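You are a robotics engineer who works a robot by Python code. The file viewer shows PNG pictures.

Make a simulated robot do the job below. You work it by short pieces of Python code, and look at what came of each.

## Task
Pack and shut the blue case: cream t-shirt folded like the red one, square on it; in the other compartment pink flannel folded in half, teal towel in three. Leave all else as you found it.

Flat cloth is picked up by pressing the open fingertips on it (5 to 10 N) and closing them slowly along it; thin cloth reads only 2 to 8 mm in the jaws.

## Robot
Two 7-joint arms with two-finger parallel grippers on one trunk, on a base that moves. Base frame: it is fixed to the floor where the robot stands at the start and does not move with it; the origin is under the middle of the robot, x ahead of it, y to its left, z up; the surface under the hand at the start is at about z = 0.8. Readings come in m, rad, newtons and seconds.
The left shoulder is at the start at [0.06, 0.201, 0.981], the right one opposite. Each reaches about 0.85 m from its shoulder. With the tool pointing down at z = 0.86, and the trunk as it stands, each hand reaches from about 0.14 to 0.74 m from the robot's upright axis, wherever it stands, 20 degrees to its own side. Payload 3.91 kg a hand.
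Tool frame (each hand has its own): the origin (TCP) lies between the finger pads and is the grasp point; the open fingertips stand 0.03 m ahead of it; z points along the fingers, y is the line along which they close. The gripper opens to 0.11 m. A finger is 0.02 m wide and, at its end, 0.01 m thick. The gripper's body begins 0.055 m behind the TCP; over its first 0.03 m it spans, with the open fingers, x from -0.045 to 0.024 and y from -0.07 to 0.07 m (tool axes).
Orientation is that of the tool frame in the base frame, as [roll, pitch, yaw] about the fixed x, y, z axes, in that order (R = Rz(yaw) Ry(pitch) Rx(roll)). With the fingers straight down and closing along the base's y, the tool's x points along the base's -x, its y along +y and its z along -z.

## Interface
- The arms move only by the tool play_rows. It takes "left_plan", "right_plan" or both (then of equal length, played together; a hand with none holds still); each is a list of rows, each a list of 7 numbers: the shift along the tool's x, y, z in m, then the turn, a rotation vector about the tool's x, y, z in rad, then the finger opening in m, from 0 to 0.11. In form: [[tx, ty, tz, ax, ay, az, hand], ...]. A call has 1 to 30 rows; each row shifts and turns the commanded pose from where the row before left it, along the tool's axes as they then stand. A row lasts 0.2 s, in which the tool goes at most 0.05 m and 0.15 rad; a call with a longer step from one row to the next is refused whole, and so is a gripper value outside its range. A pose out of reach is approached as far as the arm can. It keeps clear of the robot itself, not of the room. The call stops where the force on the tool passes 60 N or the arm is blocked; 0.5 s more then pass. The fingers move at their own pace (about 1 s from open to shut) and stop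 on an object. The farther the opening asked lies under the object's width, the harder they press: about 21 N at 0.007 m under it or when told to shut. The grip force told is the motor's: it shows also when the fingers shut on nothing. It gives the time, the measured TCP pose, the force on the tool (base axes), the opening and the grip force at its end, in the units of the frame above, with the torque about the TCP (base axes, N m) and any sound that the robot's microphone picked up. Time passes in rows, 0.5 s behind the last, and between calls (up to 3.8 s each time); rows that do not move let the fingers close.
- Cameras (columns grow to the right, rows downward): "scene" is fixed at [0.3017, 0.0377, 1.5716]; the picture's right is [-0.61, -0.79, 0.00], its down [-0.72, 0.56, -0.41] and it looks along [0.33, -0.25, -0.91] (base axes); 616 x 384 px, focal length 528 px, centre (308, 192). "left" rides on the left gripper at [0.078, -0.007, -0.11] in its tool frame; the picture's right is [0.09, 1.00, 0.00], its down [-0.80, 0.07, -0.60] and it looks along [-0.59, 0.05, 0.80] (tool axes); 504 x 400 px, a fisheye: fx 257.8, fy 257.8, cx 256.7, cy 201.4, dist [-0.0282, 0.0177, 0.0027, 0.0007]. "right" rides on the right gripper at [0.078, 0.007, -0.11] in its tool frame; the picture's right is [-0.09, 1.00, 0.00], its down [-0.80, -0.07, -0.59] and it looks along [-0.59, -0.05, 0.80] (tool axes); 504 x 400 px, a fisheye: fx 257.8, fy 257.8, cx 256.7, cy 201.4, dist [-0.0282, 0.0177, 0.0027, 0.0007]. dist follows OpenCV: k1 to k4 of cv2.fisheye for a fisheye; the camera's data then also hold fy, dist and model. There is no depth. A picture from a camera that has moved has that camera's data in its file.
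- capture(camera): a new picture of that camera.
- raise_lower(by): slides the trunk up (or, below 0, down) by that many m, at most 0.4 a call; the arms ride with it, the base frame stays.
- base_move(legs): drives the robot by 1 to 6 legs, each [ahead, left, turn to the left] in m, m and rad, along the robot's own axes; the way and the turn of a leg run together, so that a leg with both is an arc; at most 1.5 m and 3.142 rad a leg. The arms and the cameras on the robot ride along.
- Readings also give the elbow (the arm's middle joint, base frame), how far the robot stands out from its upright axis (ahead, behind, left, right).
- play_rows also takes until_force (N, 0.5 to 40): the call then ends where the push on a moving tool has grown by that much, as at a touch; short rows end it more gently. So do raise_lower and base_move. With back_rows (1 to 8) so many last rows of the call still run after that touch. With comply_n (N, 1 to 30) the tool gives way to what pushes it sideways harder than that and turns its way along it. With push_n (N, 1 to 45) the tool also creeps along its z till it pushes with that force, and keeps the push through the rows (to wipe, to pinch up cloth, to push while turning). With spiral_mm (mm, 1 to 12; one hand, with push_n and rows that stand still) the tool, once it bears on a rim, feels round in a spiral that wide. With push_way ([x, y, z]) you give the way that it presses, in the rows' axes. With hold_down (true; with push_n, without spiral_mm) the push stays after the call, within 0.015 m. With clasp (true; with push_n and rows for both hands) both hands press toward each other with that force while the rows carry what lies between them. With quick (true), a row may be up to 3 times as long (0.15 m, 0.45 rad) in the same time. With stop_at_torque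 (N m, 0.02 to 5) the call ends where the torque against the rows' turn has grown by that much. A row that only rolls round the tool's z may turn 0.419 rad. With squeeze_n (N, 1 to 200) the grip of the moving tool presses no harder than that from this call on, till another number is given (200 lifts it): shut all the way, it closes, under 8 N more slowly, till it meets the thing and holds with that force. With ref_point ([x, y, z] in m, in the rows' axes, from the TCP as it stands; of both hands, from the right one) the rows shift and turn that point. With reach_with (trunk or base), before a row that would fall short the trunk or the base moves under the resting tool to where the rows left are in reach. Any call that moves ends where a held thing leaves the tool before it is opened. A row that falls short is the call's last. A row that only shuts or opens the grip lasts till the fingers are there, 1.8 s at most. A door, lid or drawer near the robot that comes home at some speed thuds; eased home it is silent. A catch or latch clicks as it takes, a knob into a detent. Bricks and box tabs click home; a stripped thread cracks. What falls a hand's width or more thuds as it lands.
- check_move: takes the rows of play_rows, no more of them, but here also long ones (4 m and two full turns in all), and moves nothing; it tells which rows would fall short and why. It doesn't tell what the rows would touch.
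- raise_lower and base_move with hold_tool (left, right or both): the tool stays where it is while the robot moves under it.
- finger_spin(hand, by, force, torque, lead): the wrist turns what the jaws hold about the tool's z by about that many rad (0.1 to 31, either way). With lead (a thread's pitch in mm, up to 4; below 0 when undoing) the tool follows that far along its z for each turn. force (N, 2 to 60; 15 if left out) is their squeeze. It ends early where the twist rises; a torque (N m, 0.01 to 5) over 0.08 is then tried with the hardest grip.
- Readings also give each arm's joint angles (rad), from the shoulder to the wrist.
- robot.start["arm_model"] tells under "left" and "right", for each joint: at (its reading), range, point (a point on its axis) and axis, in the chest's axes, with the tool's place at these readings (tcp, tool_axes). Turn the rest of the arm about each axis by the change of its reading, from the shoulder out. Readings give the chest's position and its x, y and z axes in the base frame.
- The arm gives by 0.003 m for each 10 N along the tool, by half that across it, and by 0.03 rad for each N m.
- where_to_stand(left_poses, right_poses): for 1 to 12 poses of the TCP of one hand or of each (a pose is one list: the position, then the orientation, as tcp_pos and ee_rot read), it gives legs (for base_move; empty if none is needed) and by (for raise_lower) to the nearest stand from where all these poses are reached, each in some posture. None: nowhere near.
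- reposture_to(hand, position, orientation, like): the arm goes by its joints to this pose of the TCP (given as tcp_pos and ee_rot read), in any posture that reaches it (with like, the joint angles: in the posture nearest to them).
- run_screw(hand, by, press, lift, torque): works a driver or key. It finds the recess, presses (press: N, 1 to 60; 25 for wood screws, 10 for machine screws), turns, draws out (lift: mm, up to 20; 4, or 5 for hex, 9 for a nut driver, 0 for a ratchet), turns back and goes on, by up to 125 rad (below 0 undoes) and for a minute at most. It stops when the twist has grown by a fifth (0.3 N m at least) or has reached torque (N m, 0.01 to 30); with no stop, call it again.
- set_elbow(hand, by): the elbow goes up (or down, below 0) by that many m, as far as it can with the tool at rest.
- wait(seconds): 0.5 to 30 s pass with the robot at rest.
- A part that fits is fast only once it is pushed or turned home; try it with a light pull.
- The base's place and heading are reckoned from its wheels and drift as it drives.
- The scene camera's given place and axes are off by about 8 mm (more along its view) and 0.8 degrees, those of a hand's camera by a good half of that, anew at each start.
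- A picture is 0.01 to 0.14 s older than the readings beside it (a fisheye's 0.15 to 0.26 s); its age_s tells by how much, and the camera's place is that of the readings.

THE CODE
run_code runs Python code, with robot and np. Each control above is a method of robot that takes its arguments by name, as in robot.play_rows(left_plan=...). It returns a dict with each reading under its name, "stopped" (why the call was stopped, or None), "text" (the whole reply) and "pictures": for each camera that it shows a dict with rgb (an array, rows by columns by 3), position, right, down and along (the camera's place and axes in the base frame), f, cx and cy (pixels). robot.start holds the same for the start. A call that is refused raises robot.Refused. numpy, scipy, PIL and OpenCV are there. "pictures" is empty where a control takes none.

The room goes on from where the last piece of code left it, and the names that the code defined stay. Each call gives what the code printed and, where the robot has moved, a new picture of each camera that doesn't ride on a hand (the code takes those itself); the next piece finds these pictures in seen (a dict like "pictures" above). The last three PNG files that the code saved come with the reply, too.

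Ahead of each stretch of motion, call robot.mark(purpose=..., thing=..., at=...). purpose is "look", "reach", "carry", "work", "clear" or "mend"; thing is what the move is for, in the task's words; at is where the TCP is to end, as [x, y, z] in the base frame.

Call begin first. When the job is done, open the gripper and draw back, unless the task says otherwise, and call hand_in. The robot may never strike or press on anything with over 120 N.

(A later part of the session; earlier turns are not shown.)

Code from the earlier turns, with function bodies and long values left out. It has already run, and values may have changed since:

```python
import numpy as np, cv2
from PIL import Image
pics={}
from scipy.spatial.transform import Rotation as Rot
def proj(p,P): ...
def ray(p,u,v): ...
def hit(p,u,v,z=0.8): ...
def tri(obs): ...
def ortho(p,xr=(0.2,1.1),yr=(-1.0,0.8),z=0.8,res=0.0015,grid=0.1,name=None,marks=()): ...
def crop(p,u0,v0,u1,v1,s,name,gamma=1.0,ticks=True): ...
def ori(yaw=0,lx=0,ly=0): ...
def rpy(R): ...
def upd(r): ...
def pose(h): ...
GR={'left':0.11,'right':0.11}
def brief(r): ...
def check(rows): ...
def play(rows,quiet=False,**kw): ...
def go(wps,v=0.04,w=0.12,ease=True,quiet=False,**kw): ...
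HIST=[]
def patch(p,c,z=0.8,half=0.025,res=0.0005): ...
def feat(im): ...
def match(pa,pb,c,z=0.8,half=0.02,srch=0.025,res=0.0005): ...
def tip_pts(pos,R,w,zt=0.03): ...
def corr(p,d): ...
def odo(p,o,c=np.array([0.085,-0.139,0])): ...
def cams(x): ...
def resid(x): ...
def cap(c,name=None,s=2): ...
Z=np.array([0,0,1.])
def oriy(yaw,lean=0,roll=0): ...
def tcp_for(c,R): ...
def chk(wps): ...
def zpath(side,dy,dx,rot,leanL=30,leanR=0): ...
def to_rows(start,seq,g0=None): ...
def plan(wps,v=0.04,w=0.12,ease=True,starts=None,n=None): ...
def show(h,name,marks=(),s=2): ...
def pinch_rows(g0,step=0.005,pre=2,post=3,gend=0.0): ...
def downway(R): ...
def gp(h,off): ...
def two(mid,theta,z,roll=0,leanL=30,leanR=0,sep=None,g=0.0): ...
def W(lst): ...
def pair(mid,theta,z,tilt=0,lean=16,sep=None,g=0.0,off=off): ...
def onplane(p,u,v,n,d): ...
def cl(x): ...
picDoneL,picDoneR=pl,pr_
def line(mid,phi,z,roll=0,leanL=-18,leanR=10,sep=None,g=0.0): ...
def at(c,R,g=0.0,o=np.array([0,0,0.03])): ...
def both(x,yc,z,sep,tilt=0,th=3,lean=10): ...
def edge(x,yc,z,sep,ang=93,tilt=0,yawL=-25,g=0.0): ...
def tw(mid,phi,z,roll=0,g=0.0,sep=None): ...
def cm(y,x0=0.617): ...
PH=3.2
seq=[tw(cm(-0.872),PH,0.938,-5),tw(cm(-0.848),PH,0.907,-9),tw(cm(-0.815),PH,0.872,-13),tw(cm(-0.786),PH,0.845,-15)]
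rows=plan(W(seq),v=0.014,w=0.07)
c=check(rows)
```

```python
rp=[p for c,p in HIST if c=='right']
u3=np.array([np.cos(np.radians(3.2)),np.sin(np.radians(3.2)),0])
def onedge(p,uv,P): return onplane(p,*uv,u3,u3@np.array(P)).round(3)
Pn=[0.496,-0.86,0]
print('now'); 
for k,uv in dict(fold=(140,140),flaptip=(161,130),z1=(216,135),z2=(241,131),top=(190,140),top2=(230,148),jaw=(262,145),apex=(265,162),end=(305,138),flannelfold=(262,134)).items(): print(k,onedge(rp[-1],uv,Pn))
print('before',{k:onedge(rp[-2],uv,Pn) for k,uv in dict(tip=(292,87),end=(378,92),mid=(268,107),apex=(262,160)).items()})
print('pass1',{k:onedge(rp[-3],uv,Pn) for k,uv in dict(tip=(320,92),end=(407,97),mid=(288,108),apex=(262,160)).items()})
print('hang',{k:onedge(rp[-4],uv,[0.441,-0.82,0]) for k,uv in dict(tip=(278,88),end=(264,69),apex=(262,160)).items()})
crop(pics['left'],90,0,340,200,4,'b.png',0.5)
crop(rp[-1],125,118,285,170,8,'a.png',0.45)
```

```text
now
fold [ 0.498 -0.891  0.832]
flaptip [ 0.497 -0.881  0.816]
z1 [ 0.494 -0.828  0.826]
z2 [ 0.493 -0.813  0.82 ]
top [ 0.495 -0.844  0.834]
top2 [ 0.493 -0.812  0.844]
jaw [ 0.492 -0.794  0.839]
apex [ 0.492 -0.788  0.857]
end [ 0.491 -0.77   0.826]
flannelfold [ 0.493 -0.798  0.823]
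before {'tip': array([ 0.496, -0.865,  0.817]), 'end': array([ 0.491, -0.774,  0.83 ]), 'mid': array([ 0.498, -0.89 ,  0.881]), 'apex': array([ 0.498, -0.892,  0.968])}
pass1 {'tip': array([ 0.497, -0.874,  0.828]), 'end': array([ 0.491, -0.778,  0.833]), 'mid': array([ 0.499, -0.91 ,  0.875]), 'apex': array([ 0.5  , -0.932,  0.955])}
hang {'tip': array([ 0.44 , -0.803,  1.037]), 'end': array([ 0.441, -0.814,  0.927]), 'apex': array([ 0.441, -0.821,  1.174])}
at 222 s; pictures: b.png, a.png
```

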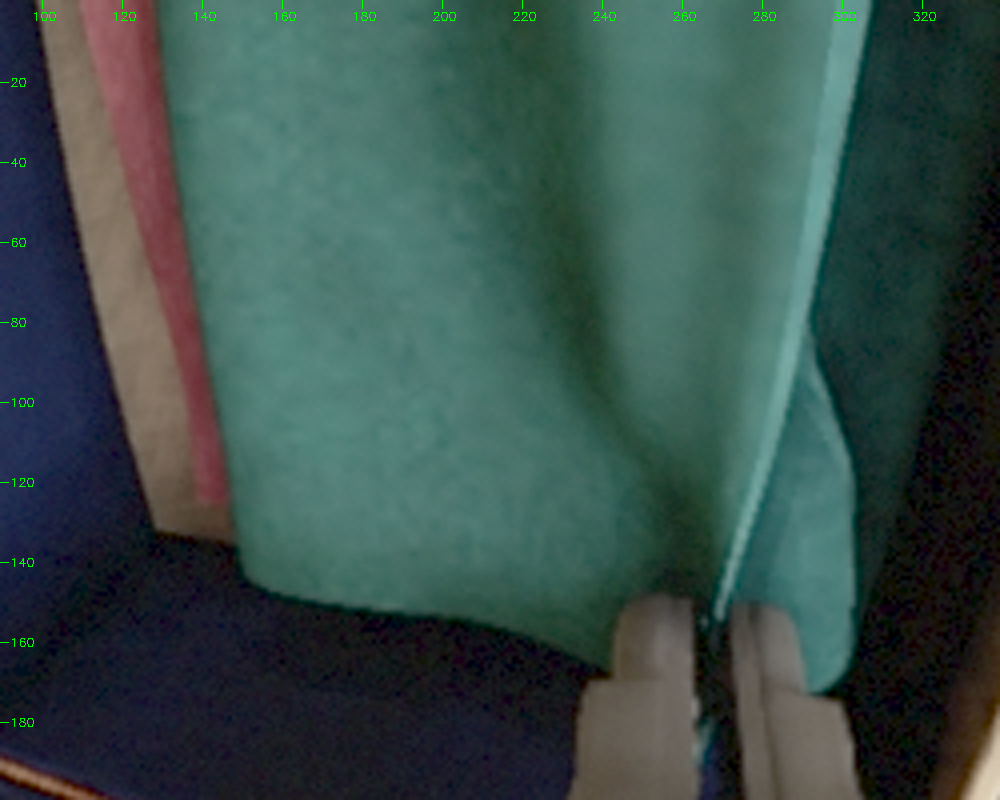

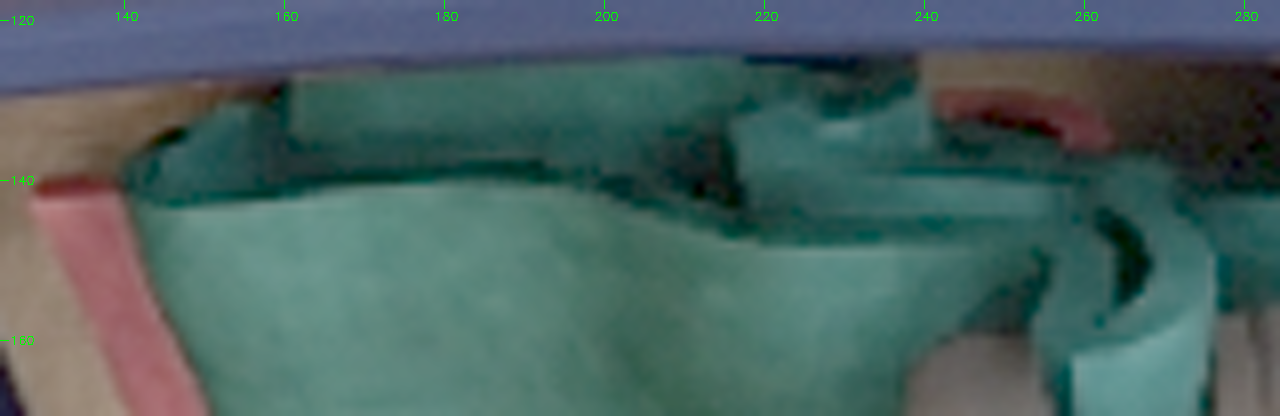

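```python
seq=[tw(cm(-0.812),PH,0.895,-11),tw(cm(-0.85),PH,0.96,-5),tw(cm(-0.846),PH,1.02,0),tw(cm(-0.835),PH,1.056,0)]
rows=plan(W(seq),v=0.024,w=0.07); c=check(rows)
robot.mark(purpose='mend',thing='teal towel',at=seq[-1][1][0].tolist())
r=play(rows)
show('left','l.png'); show('right','r.png')
a=ortho(pics['left'],xr=(0.40,0.82),yr=(-1.0,-0.64),z=0.82,res=0.0006,grid=0.05)
b=ortho(pics['right'],xr=(0.40,0.82),yr=(-1.0,-0.64),z=0.82,res=0.0006,grid=0.05)
Image.fromarray((255*(np.hstack([a,b])/255.)**0.6).astype(np.uint8)).save('a.png')
```

```text
check(12 rows): every row is in reach
t 225.4 stopped None base [0.1302, -0.6934, -0.004] chestz 1.1298
  left [ 0.7211 -0.8283  1.0841] z [ 0.26  0.01 -0.97] y [-0.06  1.   -0.  ] F [-0.7, -0.4, -0.8] w 0.0041 gf 20.9 q [-0.61  1.14  0.13  0.78 -0.59  1.28  0.87]
  right [ 0.5085 -0.8387  1.0858] z [ 0.06 -0.   -1.  ] y [-0.06  1.   -0.01] F [-0.3, -0.9, -0.1] w 0.0099 gf 19.1 q [-1.07  0.35 -0.84  2.01 -0.13  0.93  0.26]
  > left joints allow a turn about the tool's z of: [4.014, -2.269]
  > right joints allow a turn about the tool's z of: [3.665, -3.491]
at 226 s; pictures: scene, l.png, r.png, a.png
```

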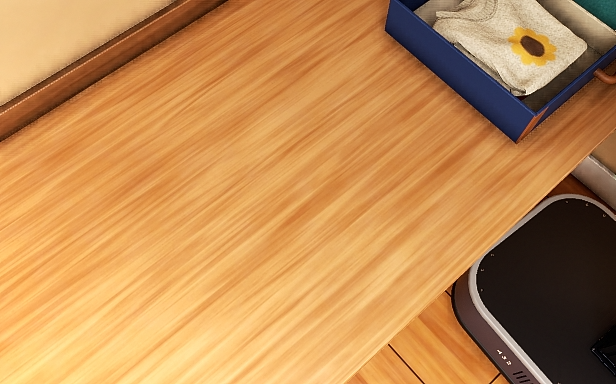

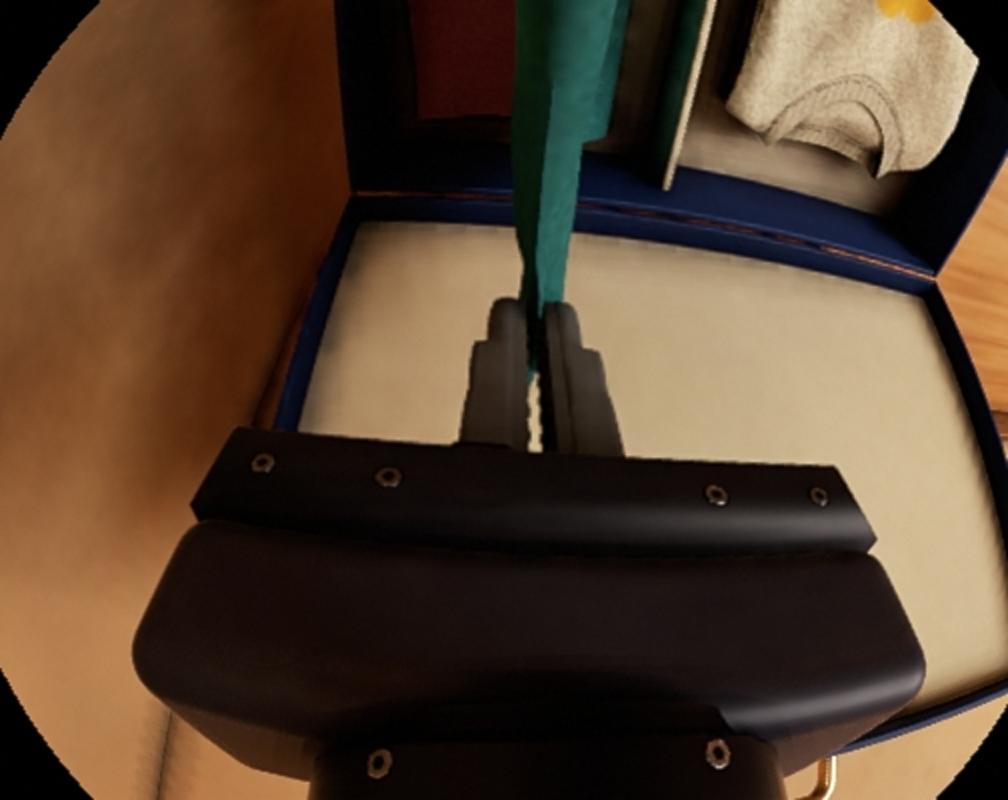

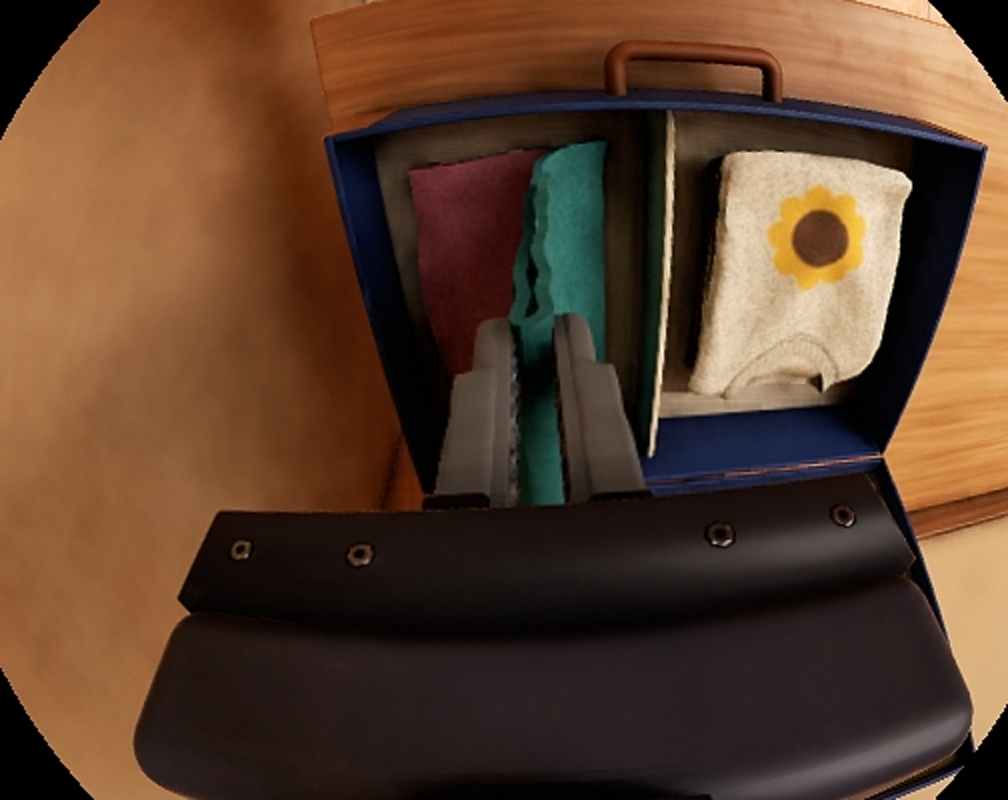

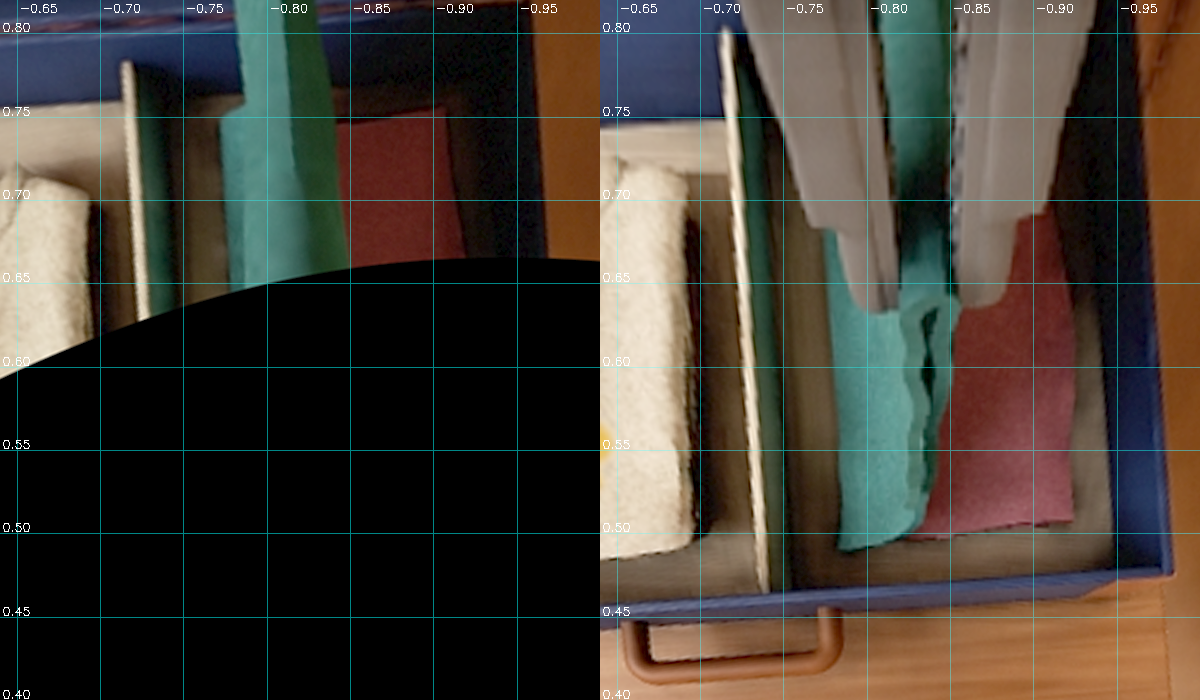

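```python
seq=[tw(cm(-0.865),PH,1.055,-3),tw(cm(-0.905),PH,1.008,-7),tw(cm(-0.932),PH,0.968,-9),tw(cm(-0.922),PH,0.954,-9),tw(cm(-0.903),PH,0.947,-9),tw(cm(-0.878),PH,0.935,-10)]
rows=plan(W(seq),v=0.015,w=0.07); c=check(rows)
if 'every row' in c['text']:
    robot.mark(purpose='mend',thing='teal towel',at=seq[-1][1][0].tolist())
    r=play(rows)
    show('left','l.png'); show('right','r.png')
    crop(pics['right'],180,70,400,200,5,'a.png',0.5)
    a=ortho(pics['left'],xr=(0.40,0.82),yr=(-1.0,-0.64),z=0.823,res=0.0006,grid=0.05)
    b=ortho(pics['right'],xr=(0.40,0.82),yr=(-1.0,-0.64),z=0.823,res=0.0006,grid=0.05)
    Image.fromarray((255*(np.hstack([a,b])/255.)**0.6).astype(np.uint8)).save('b.png')
```

```text
check(16 rows): every row is in reach
t 229.3 stopped None base [0.1302, -0.6934, -0.006] chestz 1.1298
  left [ 0.7272 -0.8675  0.9684] z [ 0.27 -0.15 -0.95] y [-0.06  0.98 -0.17] F [0.4, 0.9, 0.0] w 0.0041 gf 21.1 q [-0.55  1.29  0.12  0.89 -0.55  0.91  0.95]
  right [ 0.5096 -0.8807  0.965 ] z [ 0.06 -0.16 -0.98] y [-0.06  0.98 -0.17] F [0.5, -0.1, -0.5] w 0.0098 gf 19.3 q [-0.84  0.67 -0.78  2.15 -0.14  0.51  0.22]
  > left joints allow a turn about the tool's z of: [4.014, -2.443]
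  > right joints allow a turn about the tool's z of: [3.84, -4.014]
at 230 s; pictures: scene, r.png, a.png, b.png
```

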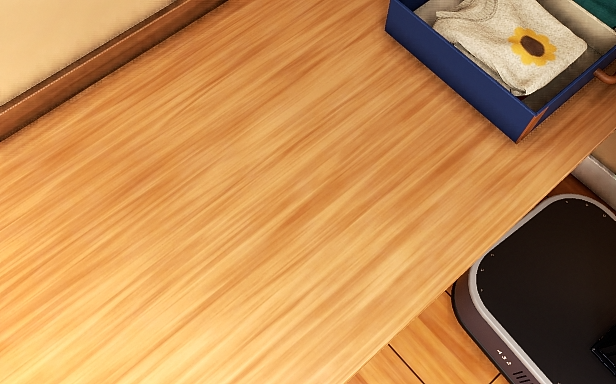

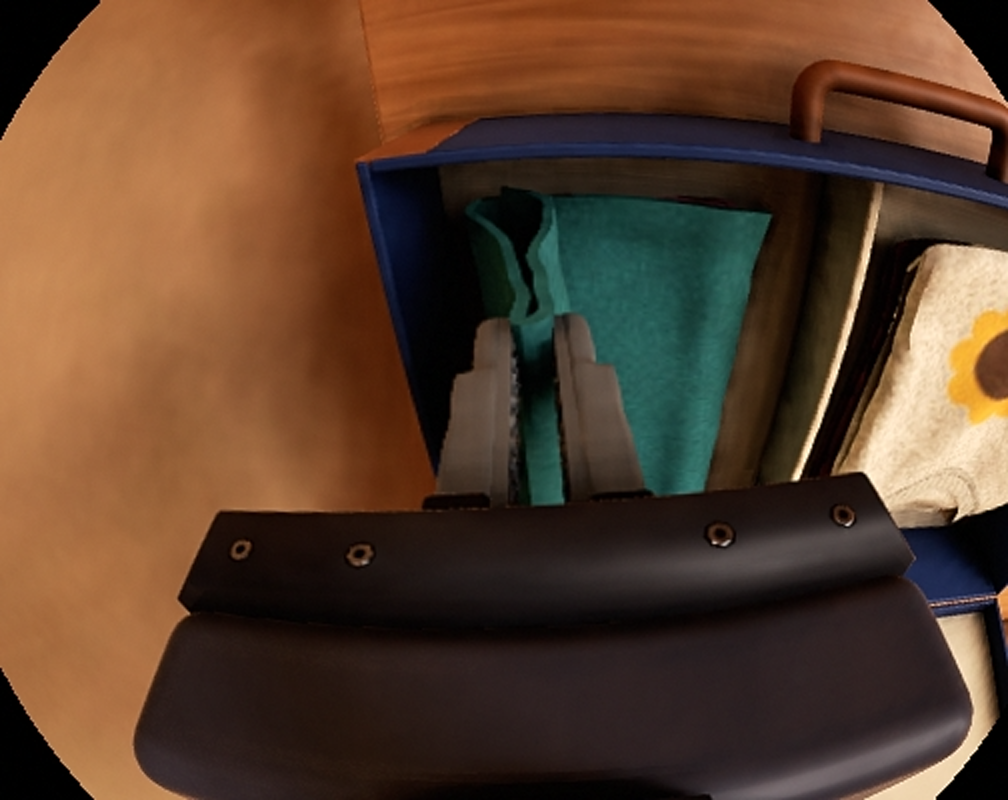

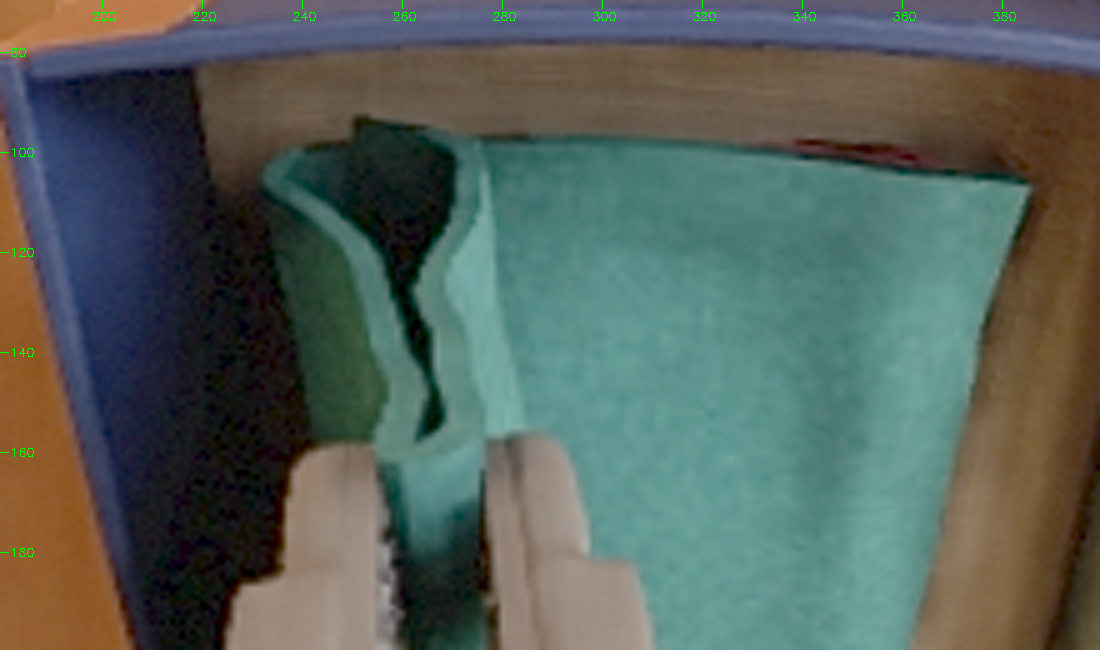

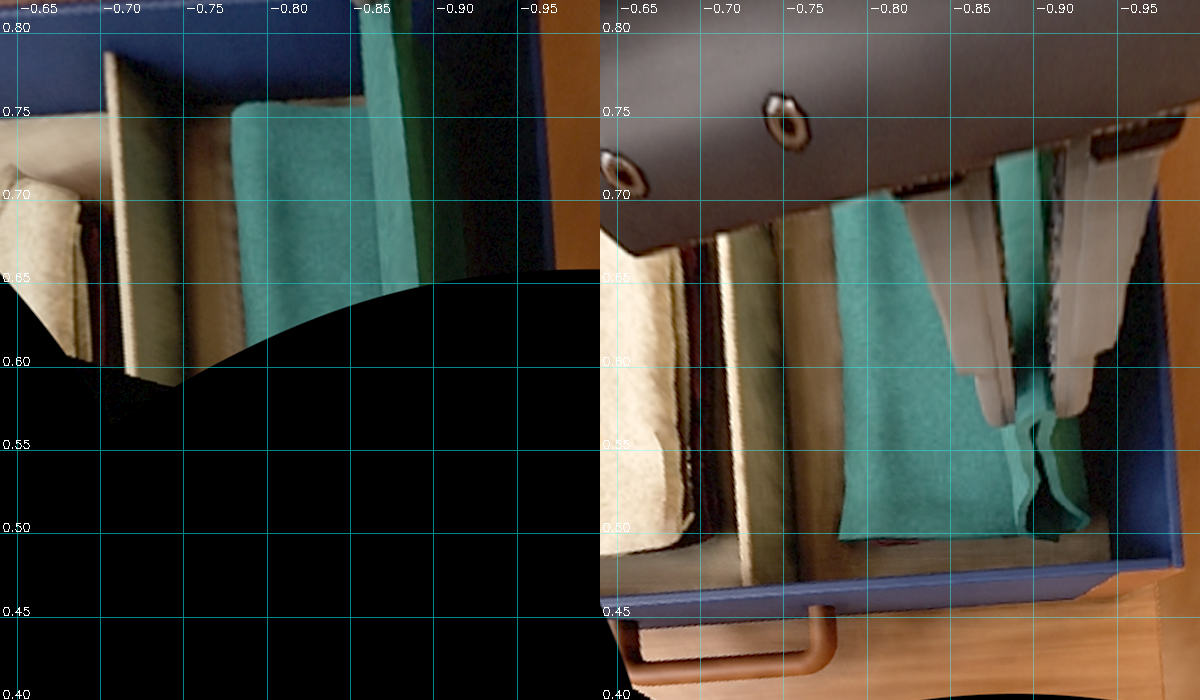

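```python
seq=[tw(cm(-0.85),PH,0.911,-12),tw(cm(-0.822),PH,0.877,-16),tw(cm(-0.799),PH,0.845,-18)]
rows=plan(W(seq),v=0.014,w=0.07); c=check(rows)
robot.mark(purpose='work',thing='teal towel',at=seq[-1][1][0].tolist())
r=play(rows)
show('left','l.png'); show('right','r.png')
crop(pics['right'],120,110,340,240,5,'a.png',0.5)
```

```text
check(11 rows): every row is in reach
t 233.0 stopped None base [0.1302, -0.6934, -0.004] chestz 1.1286
  left [ 0.7207 -0.7836  0.8765] z [ 0.27 -0.28 -0.92] y [-0.05  0.95 -0.31] F [0.4, -0.4, 0.2] w 0.0041 gf 21.1 q [-0.31  1.25  0.13  1.24 -0.6   0.48  0.9 ]
  right [ 0.5073 -0.7932  0.8717] z [ 0.07 -0.3  -0.95] y [-0.06  0.95 -0.31] F [0.6, -0.5, 0.6] w 0.01 gf 19.0 q [-0.97  1.13 -0.65  2.01 -0.01  0.42  0.49]
  > left joints allow a turn about the tool's z of: [4.189, -2.793]
  > right joints allow a turn about the tool's z of: [2.618, -4.538]
at 233 s; pictures: scene, l.png, r.png, a.png
```

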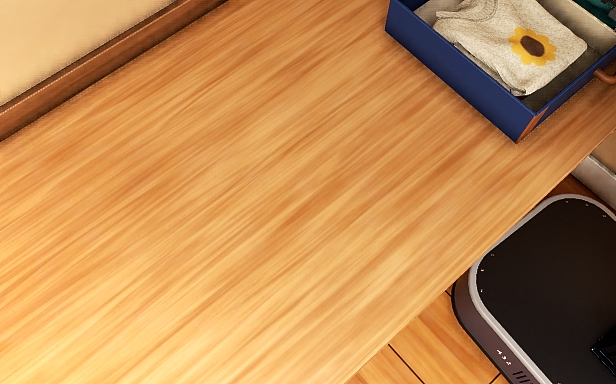

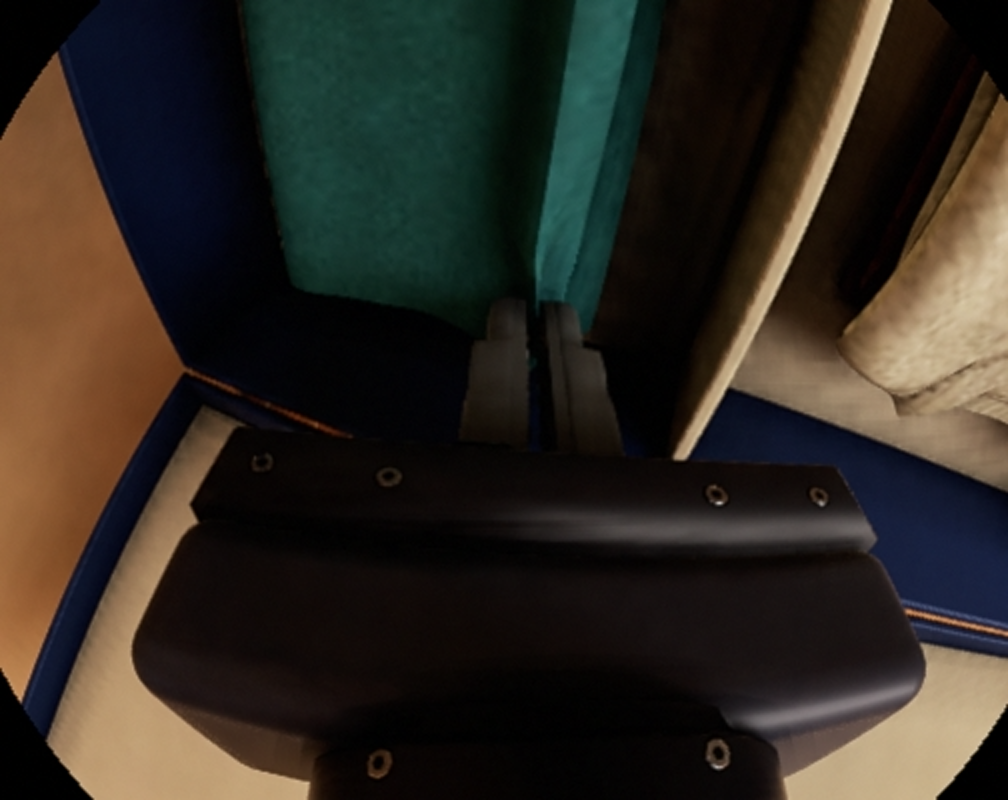

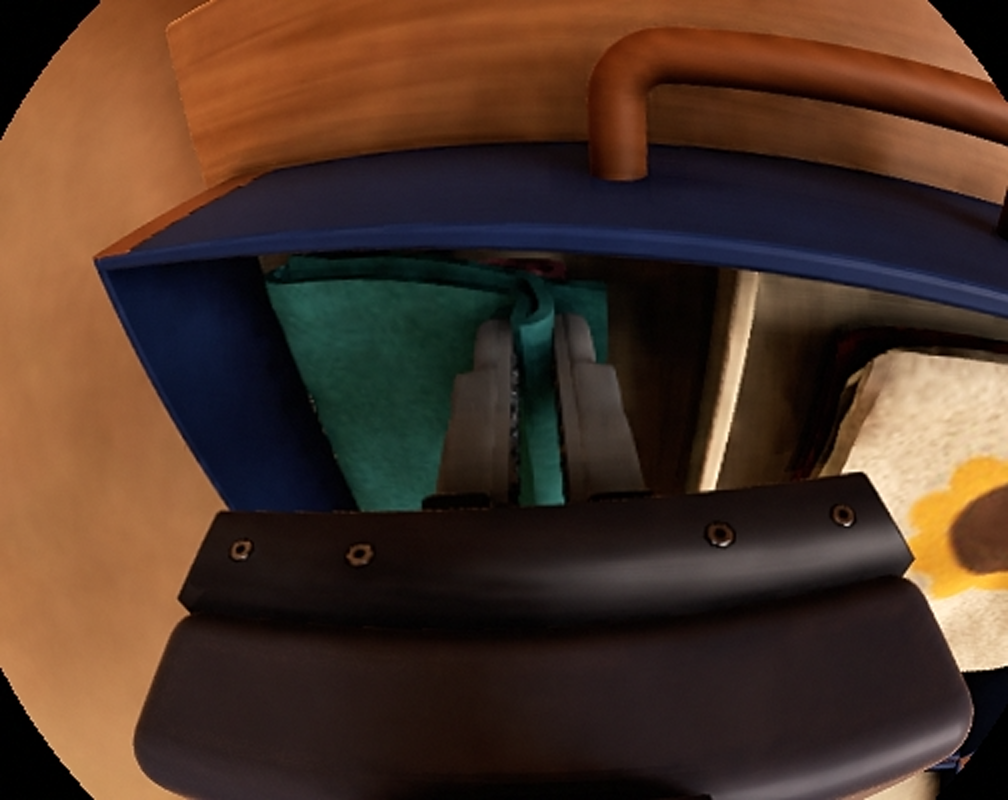

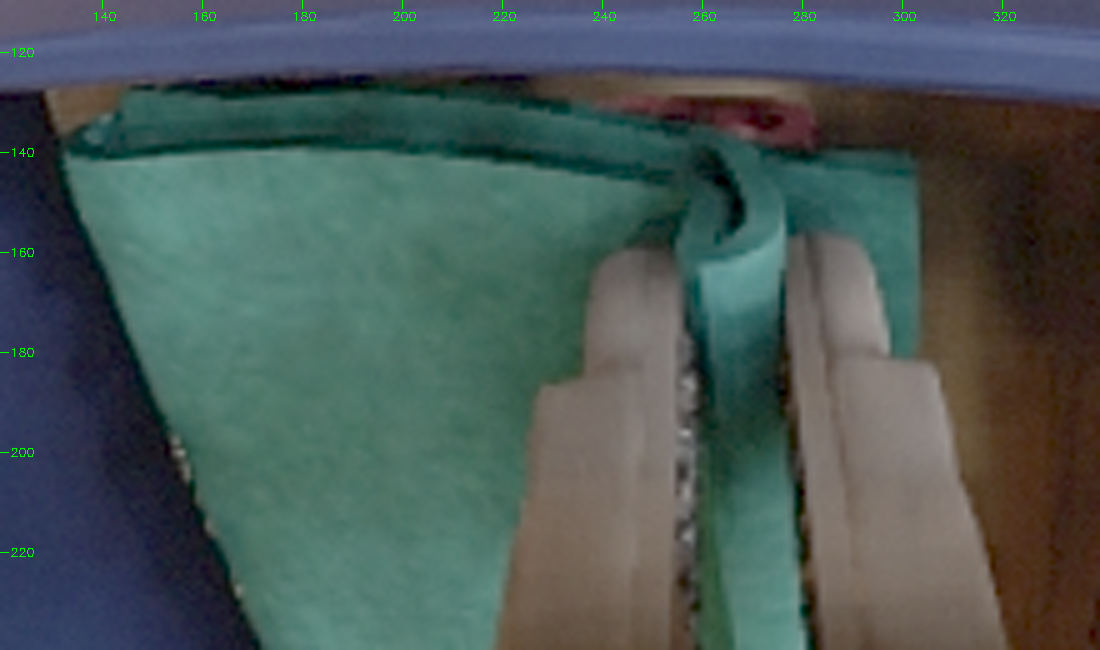

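```python
seq=[tw(cm(-0.791),PH,0.862,-18,g=0.03),tw(cm(-0.779),PH,0.905,-14,g=0.03),tw((0.59,-0.755),PH,1.04,0,g=0.03)]
GR['left']=GR['right']=0.03
rows=plan(W(seq),v=0.028,w=0.09)
rows={h:[[0,0,0,0,0,0,0.03]]+v for h,v in rows.items()}
c=check(rows)
robot.mark(purpose='clear',thing='teal towel',at=seq[-1][1][0].tolist())
r=play(rows)
show('left','l.png'); show('right','r.png')
a=ortho(pics['left'],xr=(0.40,0.82),yr=(-1.0,-0.64),z=0.832,res=0.0006,grid=0.05)
b=ortho(pics['right'],xr=(0.40,0.82),yr=(-1.0,-0.64),z=0.832,res=0.0006,grid=0.05)
Image.fromarray((255*(np.hstack([a,b])/255.)**0.6).astype(np.uint8)).save('b.png')
```

```text
check(10 rows): every row is in reach
t 236.1 stopped None base [0.1302, -0.6934, -0.004] chestz 1.1288
  left [ 0.6985 -0.7485  1.0713] z [ 0.26  0.01 -0.97] y [-0.06  1.   -0.  ] F [0.4, 0.2, -0.7] w 0.0299 gf 0.0 q [-0.51  0.92  0.1   1.2  -0.6   1.08  0.89]
  right [ 0.4833 -0.762   1.0705] z [ 0.06 -0.   -1.  ] y [-0.06  1.   -0.01] F [-0.2, -0.6, -0.1] w 0.03 gf 0.0 q [-1.21  0.46 -0.77  2.04 -0.04  0.88  0.43]
  > left joints allow a turn about the tool's z of: [4.014, -2.443]
  > right joints allow a turn about the tool's z of: [3.491, -3.84]
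at 236 s; pictures: scene, l.png, r.png, b.png
```

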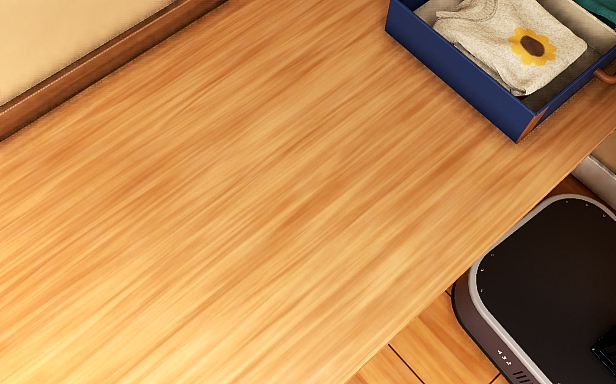

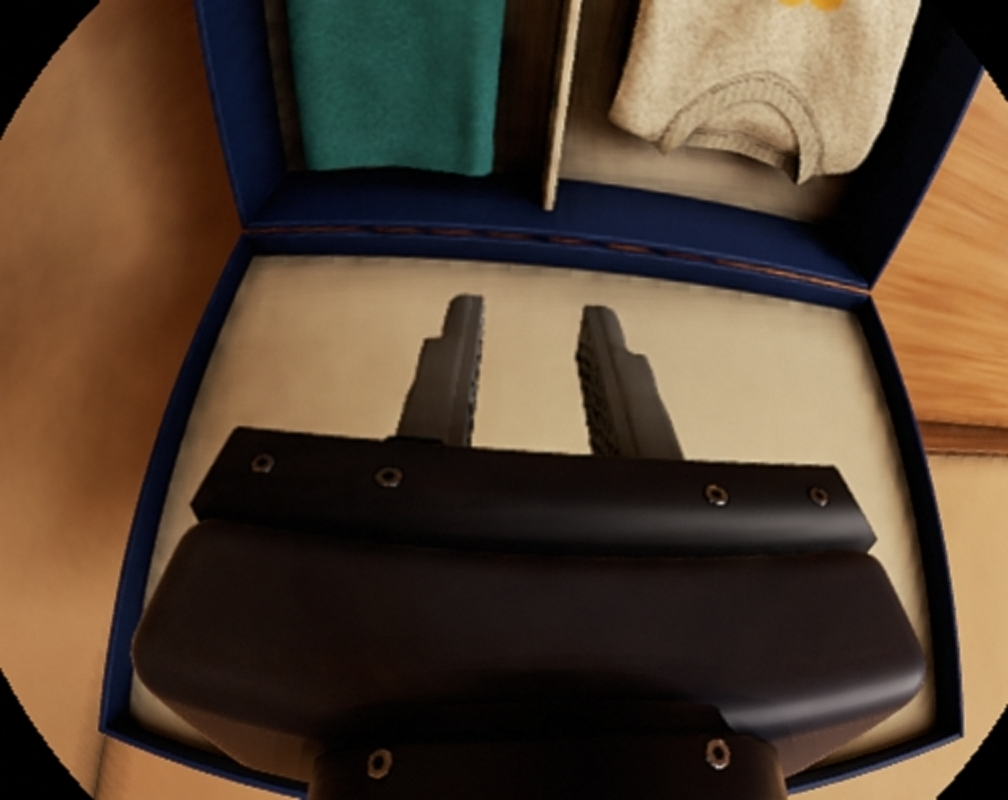

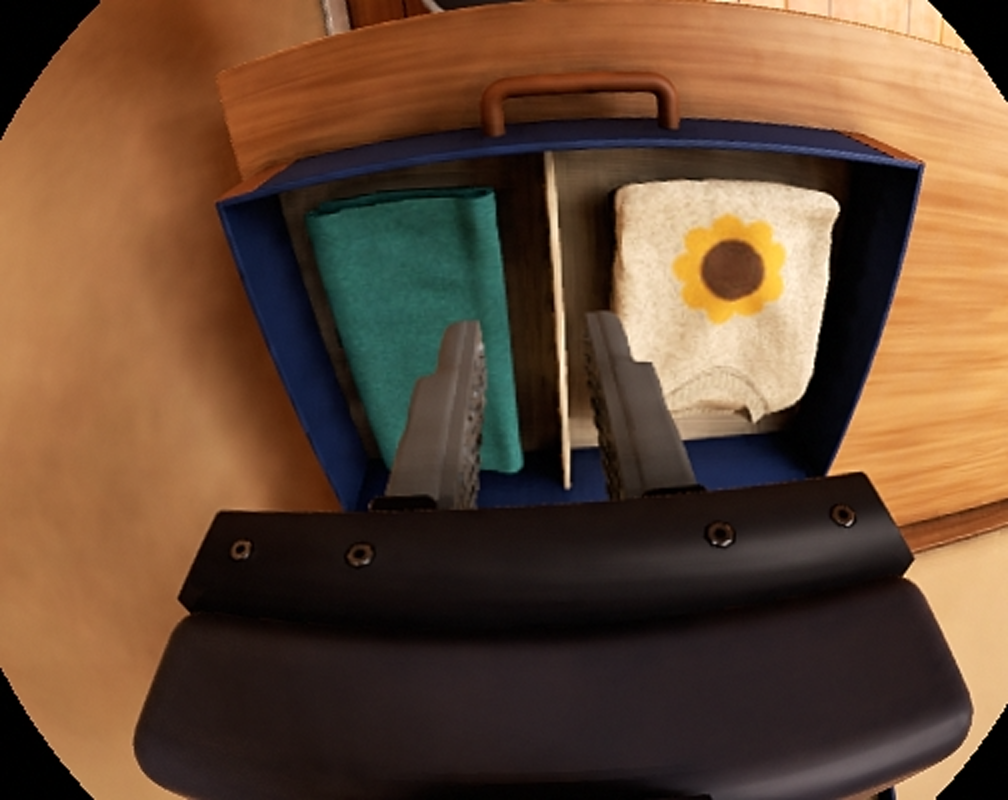

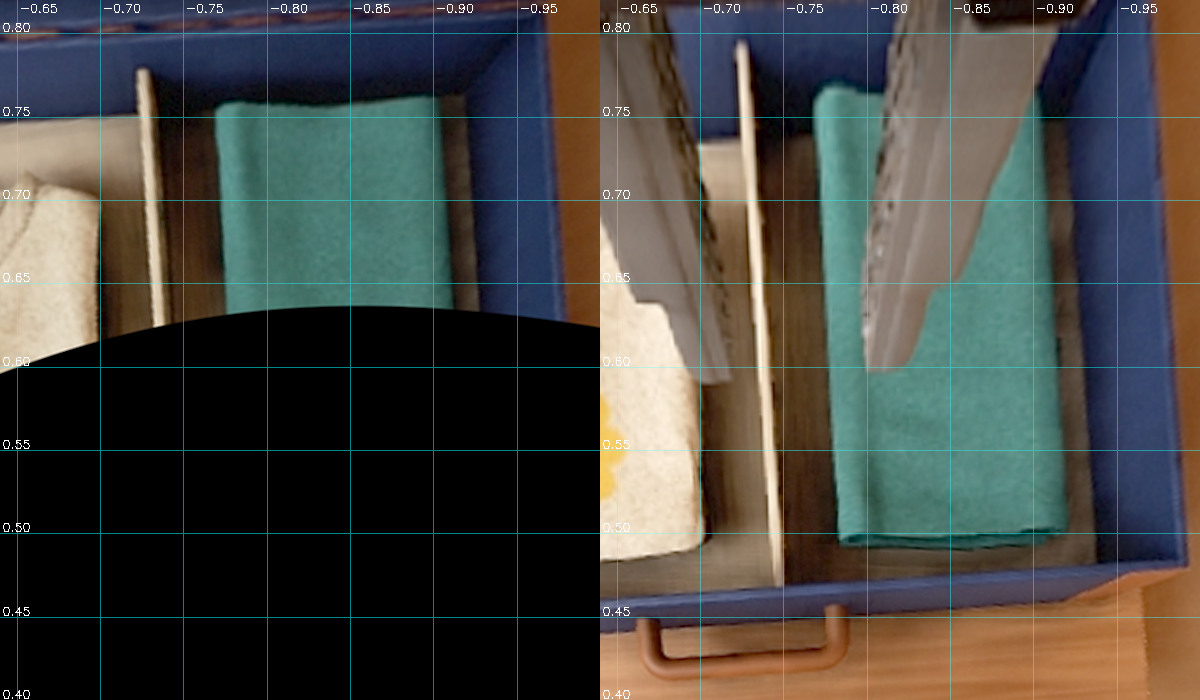

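```python
pl,pr_=pics['left'],pics['right']; picPacked=(pl,pr_)
HR=hit(pl,122,115,0.885); HL=hit(pl,436,145,0.885); print('hinge',HR,HL,np.linalg.norm(HR-HL))
NR=hit(pr_,109,102,0.884); NL=hit(pr_,461,81,0.884); print('near',NR,NL,np.linalg.norm(NR-NL))
print('divider top',tri([(pl,274,104),(pr_,284,244)]))
ax=(HL-HR)/np.linalg.norm(HL-HR); print(np.degrees(np.arctan2(ax[1],ax[0])),np.degrees(np.arctan2(*(NL-NR)[[1,0]])))
TR=onplane(pl,50,365,ax,ax@HR); TL=onplane(pl,481,367,ax,ax@HL); print('top',TR,TL)
fw=np.array([ax[1],-ax[0],0])
for T,H in((TR,HR),(TL,HL)): d=T-H; print(np.linalg.norm(d),np.degrees(np.arctan2(d[2],-d@fw)))
print('depth',(HR-NR)@fw,(HL-NL)@fw)
crop(picDoneL,440,325,504,385,12,'a.png',0.8)
lp=[p for c,p in HIST if c=='left']
crop(lp[-4],385,355,450,400,12,'b.png',0.8)
```

```text
hinge [ 0.78228763 -0.93297932  0.885     ] [ 0.75136586 -0.47248659  0.885     ] 0.461529754129447
near [ 0.46900772 -0.9551139   0.884     ] [ 0.43405588 -0.49752963  0.884     ] 0.45891719086679433
divider top (array([ 0.76293567, -0.72729339,  0.85798557]), array([0.001, 0.001]))
93.8416059073749 94.36796379825029
top [ 0.83354257 -0.92953759  1.19189862] [ 0.8131643  -0.46833687  1.19741836]
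0.31116824811145477 99.50238694520517
0.31849882226015847 101.21360802249208
depth 0.31405898560797324 0.3182748508788185
at 236 s; pictures: a.png, b.png
```

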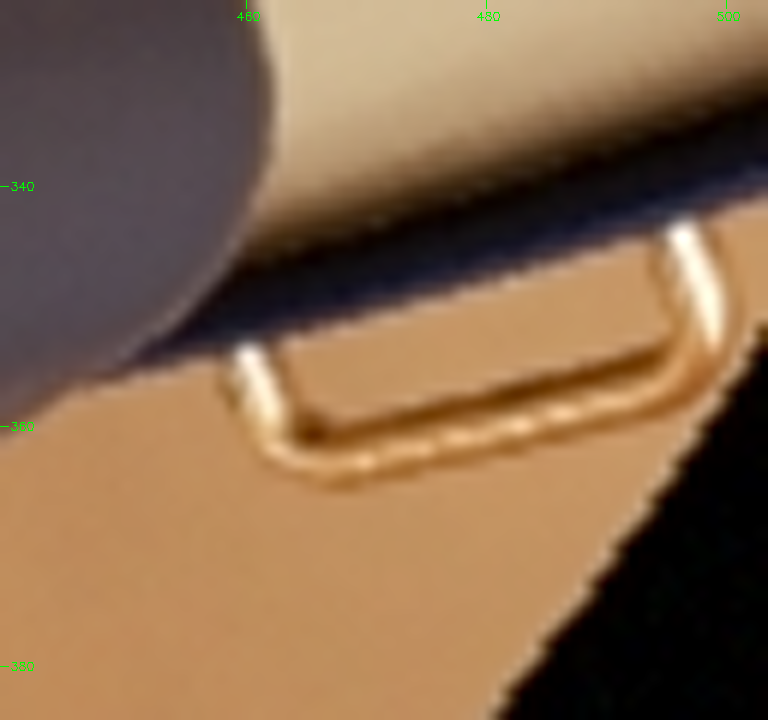

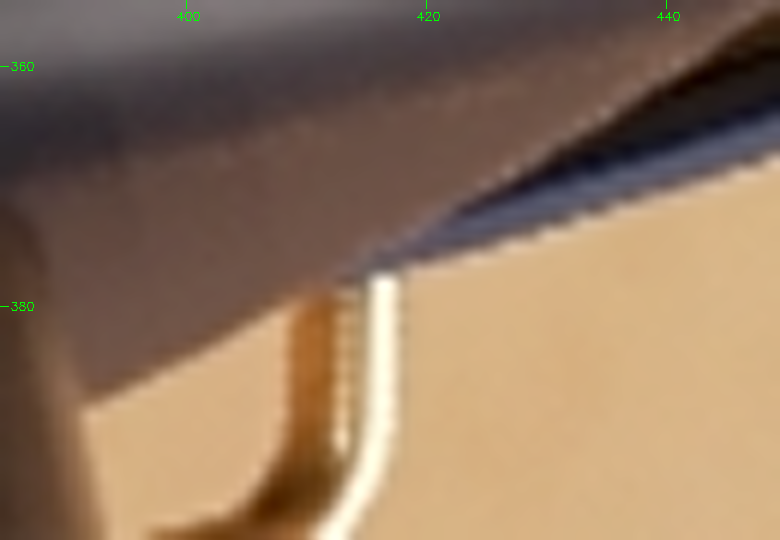

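```python
H=(HL+HR)/2
def Rp(pitch): return Rot.from_rotvec(-ax*np.radians(pitch)).as_matrix()@oriy(np.degrees(np.arctan2(ax[1],ax[0])),0)
print(Rp(45).round(2))
def barpos(ang,rad=0.344,offn=0.012):
    a=np.radians(ang); e=-fw*np.cos(a)+Z*np.sin(a); n=fw*np.sin(a)+Z*np.cos(a)
    return H+rad*e+offn*n
B0=barpos(100); print(B0)
wl=[([0.66,-0.62,1.08],oriy(0,12),0.05),([0.58,-0.45,1.08],oriy(-5,8),0.08),([0.53,-0.33,1.07],oriy(-10,5),0.11)]
wr=[([0.50,-0.78,1.12],oriy(25,8),0.03),([0.58,-0.74,1.23],Rot.from_rotvec(-ax*np.radians(28)).as_matrix()@oriy(62,0),0.03),at(B0-0.10*Rp(48)[:,2],Rp(48),0.026)]
rows=plan({'left':wl,'right':wr},v=0.035,w=0.125); c=check(rows)
arc=[at(barpos(a)+0.012*Rp(p)[:,2],Rp(p),0.0) for a,p in [(100,48),(80,48),(60,46),(40,40),(20,32),(0,25)]]
chk({'left':wl+[wl[-1]]*6,'right':wr+arc});
```

```text
[[ 0.07 -0.71  0.71]
 [-1.   -0.05  0.05]
 [ 0.   -0.71 -0.71]]
[ 0.83821864 -0.69793904  1.22169009]
check(18 rows): every row is in reach
Traceback (most recent call last):
  File "code77", line 13, in <module>
    chk({'left':wl+[wl[-1]]*6,'right':wr+arc});
    ~~~^^^^^^^^^^^^^^^^^^^^^^^^^^^^^^^^^^^^^^^
  File "code12", line 12, in chk
    rows={h:to_rows(pose(h),w) for h,w in wps.items()}
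            ~~~~~~~^^^^^^^^^^^
  File "code13", line 7, in to_rows
    rows.append([*(R.T@(q-p)),*Rot.from_matrix(R.T@Q).as_rotvec(),float(np.clip(gl,0,0.11))]); p,R=q,Q
                        ~^~
TypeError: unsupported operand type(s) for -: 'list' and 'list'
at 236 s; pictures: scene
```

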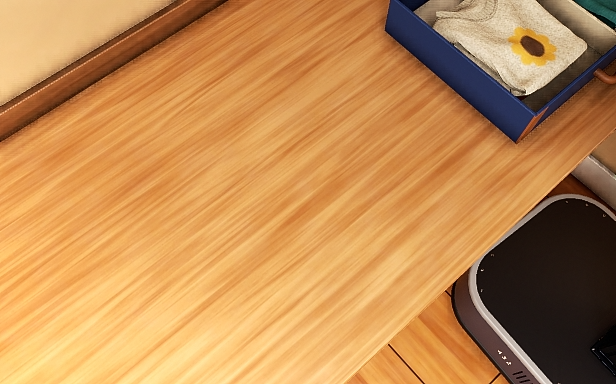

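```python
wl=[(np.array(p),R,g) for p,R,g in wl]; wr=[(np.array(p),R,g) for p,R,g in wr]
for pe in (30,22,15):
    arc=[at(barpos(a)+0.012*Rp(p)[:,2],Rp(p),0.0) for a,p in [(100,48),(80,48),(60,46),(40,40),(20,pe+6),(0,pe)]]
    print(pe); chk({'left':wl+[wl[-1]]*6,'right':wr+arc})
```

```text
30
every row is in reach
22
every row is in reach
15
every row is in reach
at 236 s; pictures: scene
```

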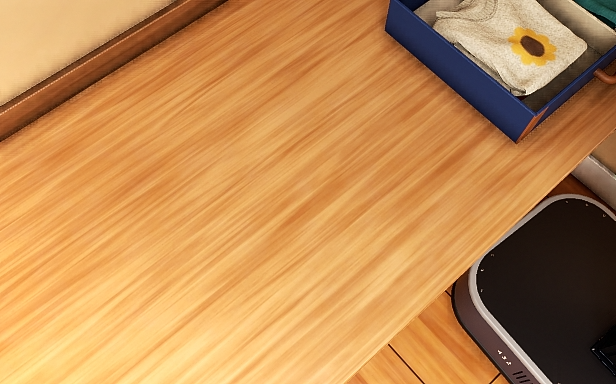

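```python
robot.mark(purpose='reach',thing='lid of the blue case',at=at(B0+0.012*Rp(48)[:,2],Rp(48))[0].tolist())
r=play(rows)
picH1=show('right','r.png',[B0,B0+0.035*ax,B0-0.035*ax]); picHL=show('left','l.png',[B0])
```

```text
t 241.0 stopped None base [0.1302, -0.6934, -0.006] chestz 1.1289
  left [ 0.5293 -0.329   1.0658] z [ 0.09 -0.01 -1.  ] y [0.17 0.98 0.  ] F [-0.1, -0.1, 0.8] w 0.1101 gf 0.1 q [ 0.34  0.17  0.01  1.87 -0.36  0.93 -0.33]
  right [ 0.742  -0.7063  1.308 ] z [ 0.74  0.05 -0.67] y [-0.67 -0.04 -0.74] F [-0.1, -0.5, -0.1] w 0.0258 gf 0.1 q [-0.91  0.6  -0.52  1.18 -0.42  0.82 -1.02]
  > left joints allow a turn about the tool's z of: [2.793, -3.491]
  > right joints allow a turn about the tool's z of: [4.712, -2.094]
at 241 s; pictures: scene, r.png, l.png
```

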